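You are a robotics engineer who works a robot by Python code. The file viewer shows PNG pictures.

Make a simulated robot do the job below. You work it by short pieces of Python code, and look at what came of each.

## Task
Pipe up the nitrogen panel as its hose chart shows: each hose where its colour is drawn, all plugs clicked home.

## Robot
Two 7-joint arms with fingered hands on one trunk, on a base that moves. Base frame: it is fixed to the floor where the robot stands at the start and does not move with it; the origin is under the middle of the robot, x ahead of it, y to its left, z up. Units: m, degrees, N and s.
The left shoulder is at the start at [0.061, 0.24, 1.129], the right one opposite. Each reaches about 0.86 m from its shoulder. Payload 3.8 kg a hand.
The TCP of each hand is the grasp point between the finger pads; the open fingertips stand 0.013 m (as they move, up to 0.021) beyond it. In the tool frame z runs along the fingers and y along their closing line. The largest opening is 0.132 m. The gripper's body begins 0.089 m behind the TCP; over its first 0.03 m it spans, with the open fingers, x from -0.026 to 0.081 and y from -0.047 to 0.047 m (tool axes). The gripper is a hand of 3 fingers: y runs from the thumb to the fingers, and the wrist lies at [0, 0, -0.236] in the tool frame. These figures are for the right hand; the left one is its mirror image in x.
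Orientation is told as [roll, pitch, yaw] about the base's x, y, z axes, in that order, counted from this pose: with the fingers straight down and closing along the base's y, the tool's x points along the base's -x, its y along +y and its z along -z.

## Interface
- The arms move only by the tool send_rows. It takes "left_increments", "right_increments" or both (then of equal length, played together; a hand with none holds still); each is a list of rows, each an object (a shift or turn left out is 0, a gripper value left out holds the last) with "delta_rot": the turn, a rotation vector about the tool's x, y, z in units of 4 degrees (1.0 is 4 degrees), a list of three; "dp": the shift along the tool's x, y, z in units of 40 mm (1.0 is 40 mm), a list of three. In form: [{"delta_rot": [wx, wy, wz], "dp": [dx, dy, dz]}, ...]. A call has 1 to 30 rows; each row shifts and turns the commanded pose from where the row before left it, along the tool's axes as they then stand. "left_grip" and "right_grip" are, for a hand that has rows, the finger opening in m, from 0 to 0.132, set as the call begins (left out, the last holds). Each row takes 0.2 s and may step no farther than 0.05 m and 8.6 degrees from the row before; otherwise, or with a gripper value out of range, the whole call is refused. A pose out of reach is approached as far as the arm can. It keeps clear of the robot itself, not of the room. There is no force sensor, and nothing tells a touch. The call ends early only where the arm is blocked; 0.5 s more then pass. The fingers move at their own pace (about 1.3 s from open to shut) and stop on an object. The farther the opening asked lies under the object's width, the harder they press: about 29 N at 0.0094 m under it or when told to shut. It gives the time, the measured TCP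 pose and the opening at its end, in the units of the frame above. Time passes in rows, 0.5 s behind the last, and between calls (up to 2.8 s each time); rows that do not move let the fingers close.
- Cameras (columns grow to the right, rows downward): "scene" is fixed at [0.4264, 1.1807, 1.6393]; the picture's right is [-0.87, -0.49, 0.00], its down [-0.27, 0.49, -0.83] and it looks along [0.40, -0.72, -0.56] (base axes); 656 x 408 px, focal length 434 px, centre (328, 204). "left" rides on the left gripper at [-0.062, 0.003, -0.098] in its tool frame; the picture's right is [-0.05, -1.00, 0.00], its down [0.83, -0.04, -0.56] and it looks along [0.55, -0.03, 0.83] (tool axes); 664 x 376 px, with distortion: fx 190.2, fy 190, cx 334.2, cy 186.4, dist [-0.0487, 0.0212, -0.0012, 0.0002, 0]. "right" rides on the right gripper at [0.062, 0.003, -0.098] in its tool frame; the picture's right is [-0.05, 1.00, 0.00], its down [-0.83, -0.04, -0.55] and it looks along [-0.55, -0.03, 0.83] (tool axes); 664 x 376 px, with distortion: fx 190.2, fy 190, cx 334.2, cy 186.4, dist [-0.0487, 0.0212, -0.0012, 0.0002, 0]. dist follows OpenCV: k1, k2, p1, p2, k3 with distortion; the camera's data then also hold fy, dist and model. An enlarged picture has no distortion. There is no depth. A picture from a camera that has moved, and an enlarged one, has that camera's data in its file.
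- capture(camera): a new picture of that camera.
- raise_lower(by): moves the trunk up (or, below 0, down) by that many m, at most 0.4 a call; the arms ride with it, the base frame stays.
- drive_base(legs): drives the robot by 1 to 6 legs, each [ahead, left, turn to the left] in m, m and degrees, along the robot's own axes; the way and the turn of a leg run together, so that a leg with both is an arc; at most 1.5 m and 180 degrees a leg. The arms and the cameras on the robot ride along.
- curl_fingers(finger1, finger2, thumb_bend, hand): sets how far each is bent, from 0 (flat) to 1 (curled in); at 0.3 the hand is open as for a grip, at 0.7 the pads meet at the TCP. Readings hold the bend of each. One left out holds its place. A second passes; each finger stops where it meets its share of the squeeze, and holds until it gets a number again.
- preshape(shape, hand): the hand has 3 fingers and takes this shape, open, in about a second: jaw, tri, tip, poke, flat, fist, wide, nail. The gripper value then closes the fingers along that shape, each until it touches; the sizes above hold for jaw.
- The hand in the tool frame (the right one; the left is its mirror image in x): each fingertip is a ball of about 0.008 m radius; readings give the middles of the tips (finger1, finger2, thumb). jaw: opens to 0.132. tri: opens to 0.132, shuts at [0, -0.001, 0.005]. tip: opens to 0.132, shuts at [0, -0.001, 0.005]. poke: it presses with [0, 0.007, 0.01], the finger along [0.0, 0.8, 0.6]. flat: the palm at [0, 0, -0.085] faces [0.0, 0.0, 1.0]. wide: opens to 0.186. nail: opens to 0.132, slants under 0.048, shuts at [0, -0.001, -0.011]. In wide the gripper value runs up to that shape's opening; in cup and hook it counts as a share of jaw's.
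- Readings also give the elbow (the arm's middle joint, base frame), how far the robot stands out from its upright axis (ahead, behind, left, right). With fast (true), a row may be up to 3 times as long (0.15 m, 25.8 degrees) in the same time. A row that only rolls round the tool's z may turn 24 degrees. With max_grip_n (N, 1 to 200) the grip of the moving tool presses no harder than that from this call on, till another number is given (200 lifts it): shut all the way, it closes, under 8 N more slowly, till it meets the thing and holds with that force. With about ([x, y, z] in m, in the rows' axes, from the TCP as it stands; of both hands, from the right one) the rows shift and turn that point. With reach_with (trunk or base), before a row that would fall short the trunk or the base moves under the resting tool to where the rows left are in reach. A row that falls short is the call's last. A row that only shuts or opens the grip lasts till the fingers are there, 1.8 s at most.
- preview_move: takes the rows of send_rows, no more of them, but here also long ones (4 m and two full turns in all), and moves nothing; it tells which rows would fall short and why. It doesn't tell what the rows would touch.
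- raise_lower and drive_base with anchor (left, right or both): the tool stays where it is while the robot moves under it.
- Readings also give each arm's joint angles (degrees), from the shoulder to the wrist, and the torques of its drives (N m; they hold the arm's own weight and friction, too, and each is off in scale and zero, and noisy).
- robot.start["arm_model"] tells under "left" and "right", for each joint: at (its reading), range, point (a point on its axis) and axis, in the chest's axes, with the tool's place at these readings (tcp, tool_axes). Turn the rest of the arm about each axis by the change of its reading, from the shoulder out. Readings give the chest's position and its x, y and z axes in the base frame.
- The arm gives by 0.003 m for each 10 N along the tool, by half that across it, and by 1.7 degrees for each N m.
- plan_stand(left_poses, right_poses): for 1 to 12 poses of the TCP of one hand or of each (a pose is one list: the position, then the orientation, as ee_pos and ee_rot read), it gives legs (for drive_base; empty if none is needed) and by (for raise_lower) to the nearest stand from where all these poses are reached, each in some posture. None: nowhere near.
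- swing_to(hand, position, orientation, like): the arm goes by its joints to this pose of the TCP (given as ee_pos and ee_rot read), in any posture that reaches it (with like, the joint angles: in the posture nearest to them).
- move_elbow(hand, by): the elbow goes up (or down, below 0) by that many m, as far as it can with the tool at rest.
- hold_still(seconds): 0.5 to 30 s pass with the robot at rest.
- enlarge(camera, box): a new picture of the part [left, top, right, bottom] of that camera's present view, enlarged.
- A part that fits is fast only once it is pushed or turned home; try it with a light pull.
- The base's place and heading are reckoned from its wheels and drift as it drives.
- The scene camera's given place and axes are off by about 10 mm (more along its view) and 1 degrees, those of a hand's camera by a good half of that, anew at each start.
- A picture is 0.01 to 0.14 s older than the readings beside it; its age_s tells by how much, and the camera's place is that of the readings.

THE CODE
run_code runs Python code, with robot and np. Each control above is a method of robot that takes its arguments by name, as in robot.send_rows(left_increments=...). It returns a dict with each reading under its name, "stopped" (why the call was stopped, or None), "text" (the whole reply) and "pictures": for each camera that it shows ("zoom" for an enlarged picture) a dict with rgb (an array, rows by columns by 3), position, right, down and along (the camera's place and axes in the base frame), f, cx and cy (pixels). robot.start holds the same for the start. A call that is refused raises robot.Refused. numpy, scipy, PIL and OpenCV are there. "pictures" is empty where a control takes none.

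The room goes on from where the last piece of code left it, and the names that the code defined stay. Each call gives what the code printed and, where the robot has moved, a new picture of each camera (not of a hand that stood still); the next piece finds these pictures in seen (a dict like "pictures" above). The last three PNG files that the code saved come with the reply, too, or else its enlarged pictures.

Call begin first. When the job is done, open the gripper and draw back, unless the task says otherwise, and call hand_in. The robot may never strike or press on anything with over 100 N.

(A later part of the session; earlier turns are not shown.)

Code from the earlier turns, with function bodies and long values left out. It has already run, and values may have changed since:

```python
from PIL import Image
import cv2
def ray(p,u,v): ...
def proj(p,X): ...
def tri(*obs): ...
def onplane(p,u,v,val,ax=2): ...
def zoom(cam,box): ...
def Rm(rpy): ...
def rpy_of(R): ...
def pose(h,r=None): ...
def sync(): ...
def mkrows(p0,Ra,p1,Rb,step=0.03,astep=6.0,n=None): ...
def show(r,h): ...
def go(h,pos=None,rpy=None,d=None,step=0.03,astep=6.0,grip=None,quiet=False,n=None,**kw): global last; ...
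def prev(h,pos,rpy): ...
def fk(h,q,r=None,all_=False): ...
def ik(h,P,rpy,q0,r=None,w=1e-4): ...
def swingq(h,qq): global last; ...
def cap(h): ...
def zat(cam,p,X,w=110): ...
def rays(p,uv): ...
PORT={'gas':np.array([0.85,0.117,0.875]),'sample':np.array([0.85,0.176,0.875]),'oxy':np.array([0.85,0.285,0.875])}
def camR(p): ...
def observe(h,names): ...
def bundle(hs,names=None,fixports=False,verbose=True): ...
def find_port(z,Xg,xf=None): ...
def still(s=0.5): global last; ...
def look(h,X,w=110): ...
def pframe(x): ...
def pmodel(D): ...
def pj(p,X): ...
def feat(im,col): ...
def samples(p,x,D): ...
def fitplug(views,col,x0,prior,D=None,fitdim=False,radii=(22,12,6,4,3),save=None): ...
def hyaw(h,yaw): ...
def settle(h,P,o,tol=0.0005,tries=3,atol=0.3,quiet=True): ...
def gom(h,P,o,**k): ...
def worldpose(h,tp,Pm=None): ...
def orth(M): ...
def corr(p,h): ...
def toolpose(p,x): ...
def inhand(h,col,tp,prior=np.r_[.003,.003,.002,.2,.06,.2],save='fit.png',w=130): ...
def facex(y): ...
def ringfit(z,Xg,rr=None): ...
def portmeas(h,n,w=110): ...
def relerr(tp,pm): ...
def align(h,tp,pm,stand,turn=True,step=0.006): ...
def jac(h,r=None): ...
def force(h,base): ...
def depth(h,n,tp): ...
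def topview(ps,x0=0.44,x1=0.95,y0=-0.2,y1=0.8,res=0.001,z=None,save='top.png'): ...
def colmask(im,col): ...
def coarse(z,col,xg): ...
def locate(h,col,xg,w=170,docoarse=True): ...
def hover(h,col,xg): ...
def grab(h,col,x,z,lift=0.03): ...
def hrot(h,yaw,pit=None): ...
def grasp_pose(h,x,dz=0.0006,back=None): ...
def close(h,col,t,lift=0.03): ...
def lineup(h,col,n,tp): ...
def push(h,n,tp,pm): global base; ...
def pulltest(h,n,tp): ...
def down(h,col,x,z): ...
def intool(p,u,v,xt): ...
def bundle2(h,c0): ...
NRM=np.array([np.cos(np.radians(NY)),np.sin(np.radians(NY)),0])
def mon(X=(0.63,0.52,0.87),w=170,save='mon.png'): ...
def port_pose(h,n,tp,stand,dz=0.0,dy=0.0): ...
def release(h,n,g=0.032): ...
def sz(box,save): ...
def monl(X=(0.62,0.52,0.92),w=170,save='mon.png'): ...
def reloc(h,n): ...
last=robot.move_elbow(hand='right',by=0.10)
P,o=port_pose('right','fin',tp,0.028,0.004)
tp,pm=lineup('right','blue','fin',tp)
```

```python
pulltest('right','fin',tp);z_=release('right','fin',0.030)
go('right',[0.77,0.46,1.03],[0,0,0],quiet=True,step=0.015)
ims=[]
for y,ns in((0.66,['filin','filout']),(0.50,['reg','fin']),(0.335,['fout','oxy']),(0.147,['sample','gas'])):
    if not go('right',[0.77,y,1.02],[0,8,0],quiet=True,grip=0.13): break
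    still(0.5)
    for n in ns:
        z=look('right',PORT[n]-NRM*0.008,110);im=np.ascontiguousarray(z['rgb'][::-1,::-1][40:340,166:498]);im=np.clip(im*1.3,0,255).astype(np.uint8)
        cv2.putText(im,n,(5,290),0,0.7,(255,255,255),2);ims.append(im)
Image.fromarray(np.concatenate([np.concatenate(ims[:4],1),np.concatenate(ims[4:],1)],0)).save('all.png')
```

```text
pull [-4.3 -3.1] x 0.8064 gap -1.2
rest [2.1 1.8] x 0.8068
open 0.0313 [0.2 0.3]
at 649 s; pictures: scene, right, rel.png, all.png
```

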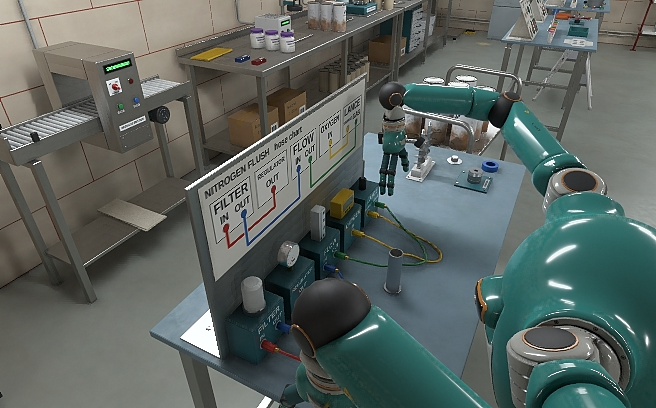

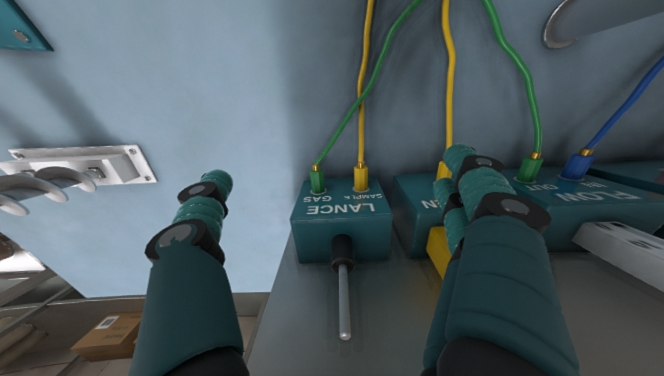

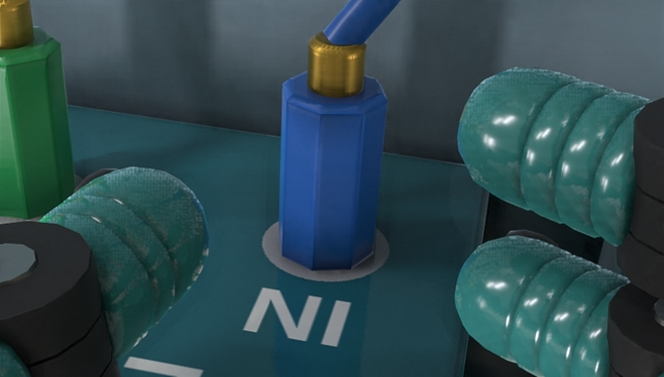

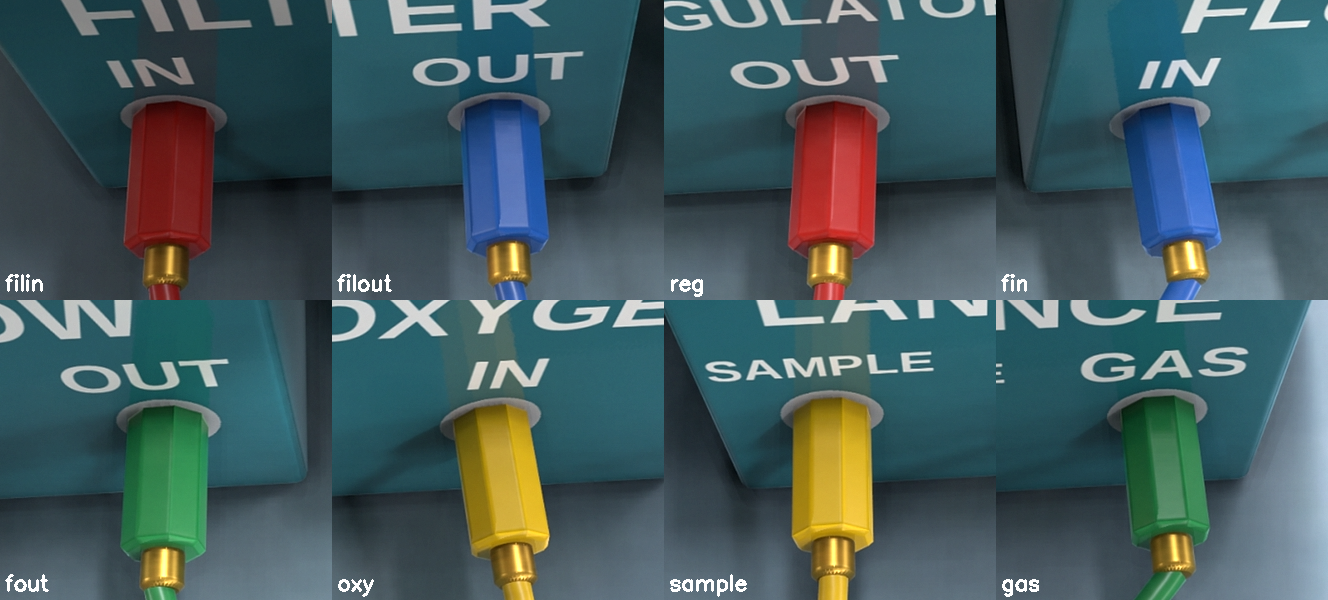

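```python
go('right',[0.62,0.10,1.12],[0,0,0],quiet=True)
go('left',[0.56,0.86,1.14],[0,0,150],quiet=True)
last=robot.drive_base(legs=[[-0.28,0,0]]);sync();print(last['stopped'],last['robot x, y, heading'],last['right_finger_gap'],last['left_finger_gap'])
still(2.0)
now=robot.capture(camera='scene')['pictures']['scene']['rgb'];st=robot.start['pictures']['scene']['rgb']
Image.fromarray(np.concatenate([cv2.resize(i[60:408,150:540],None,fx=1.7,fy=1.7,interpolation=cv2.INTER_CUBIC) for i in(st,now)],1)).save('cmp.png')
z=sz([180,70,470,400],'final.png')
```

```text
None [-0.0049, 0.4826, 0.7] 0.1293 0.1198
at 657 s; pictures: scene, right, left, cmp.png, final.png
```

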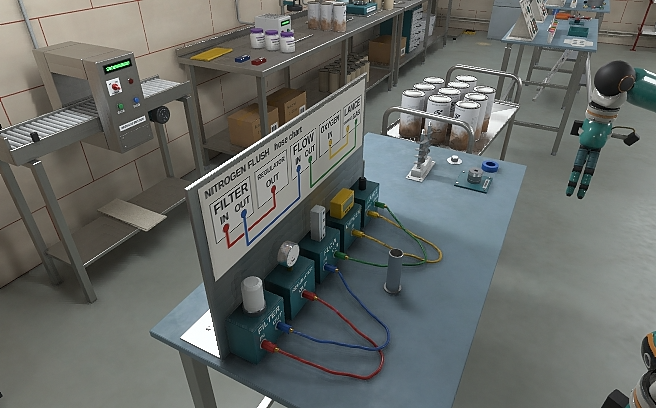

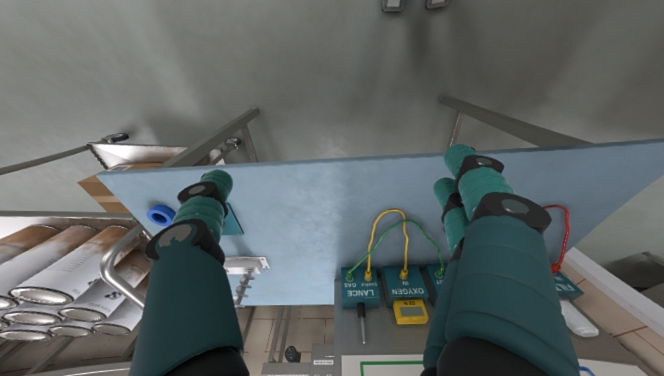

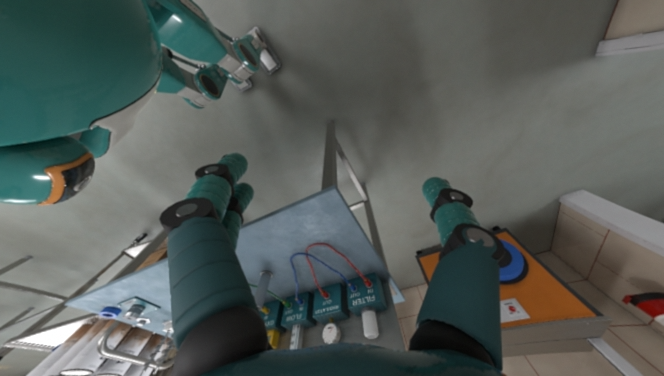

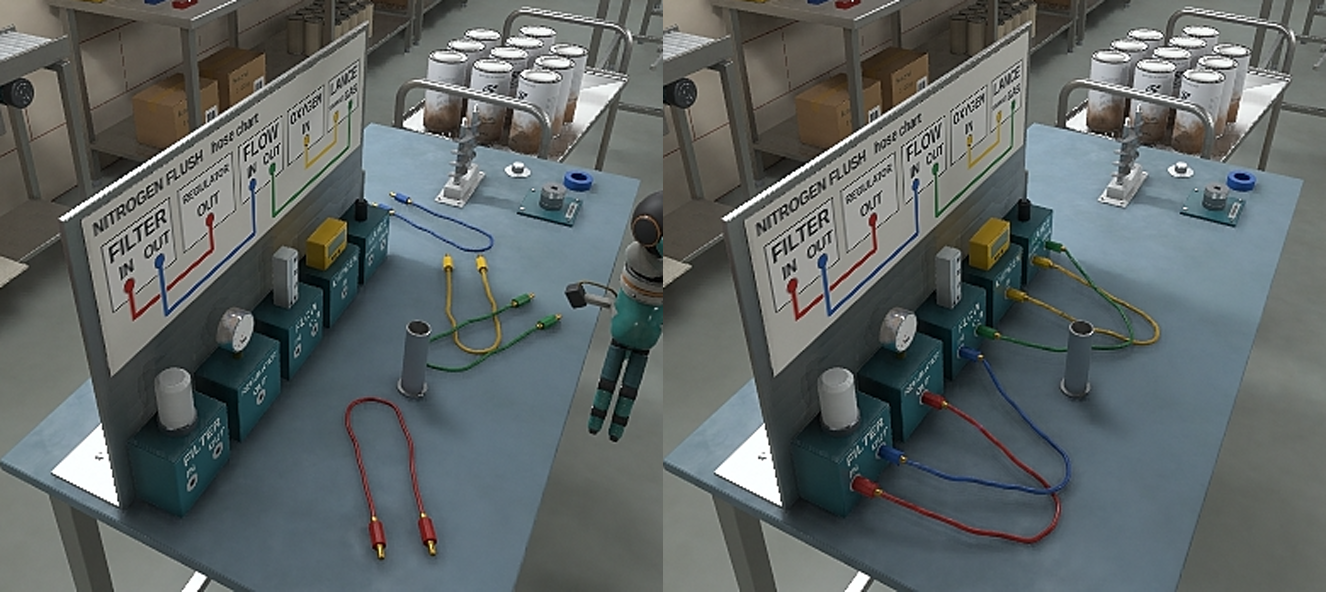

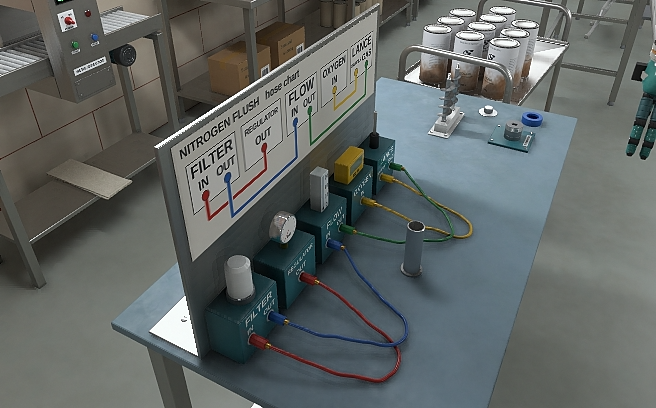

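Request:
hand_in()

```text
Handed in.
```

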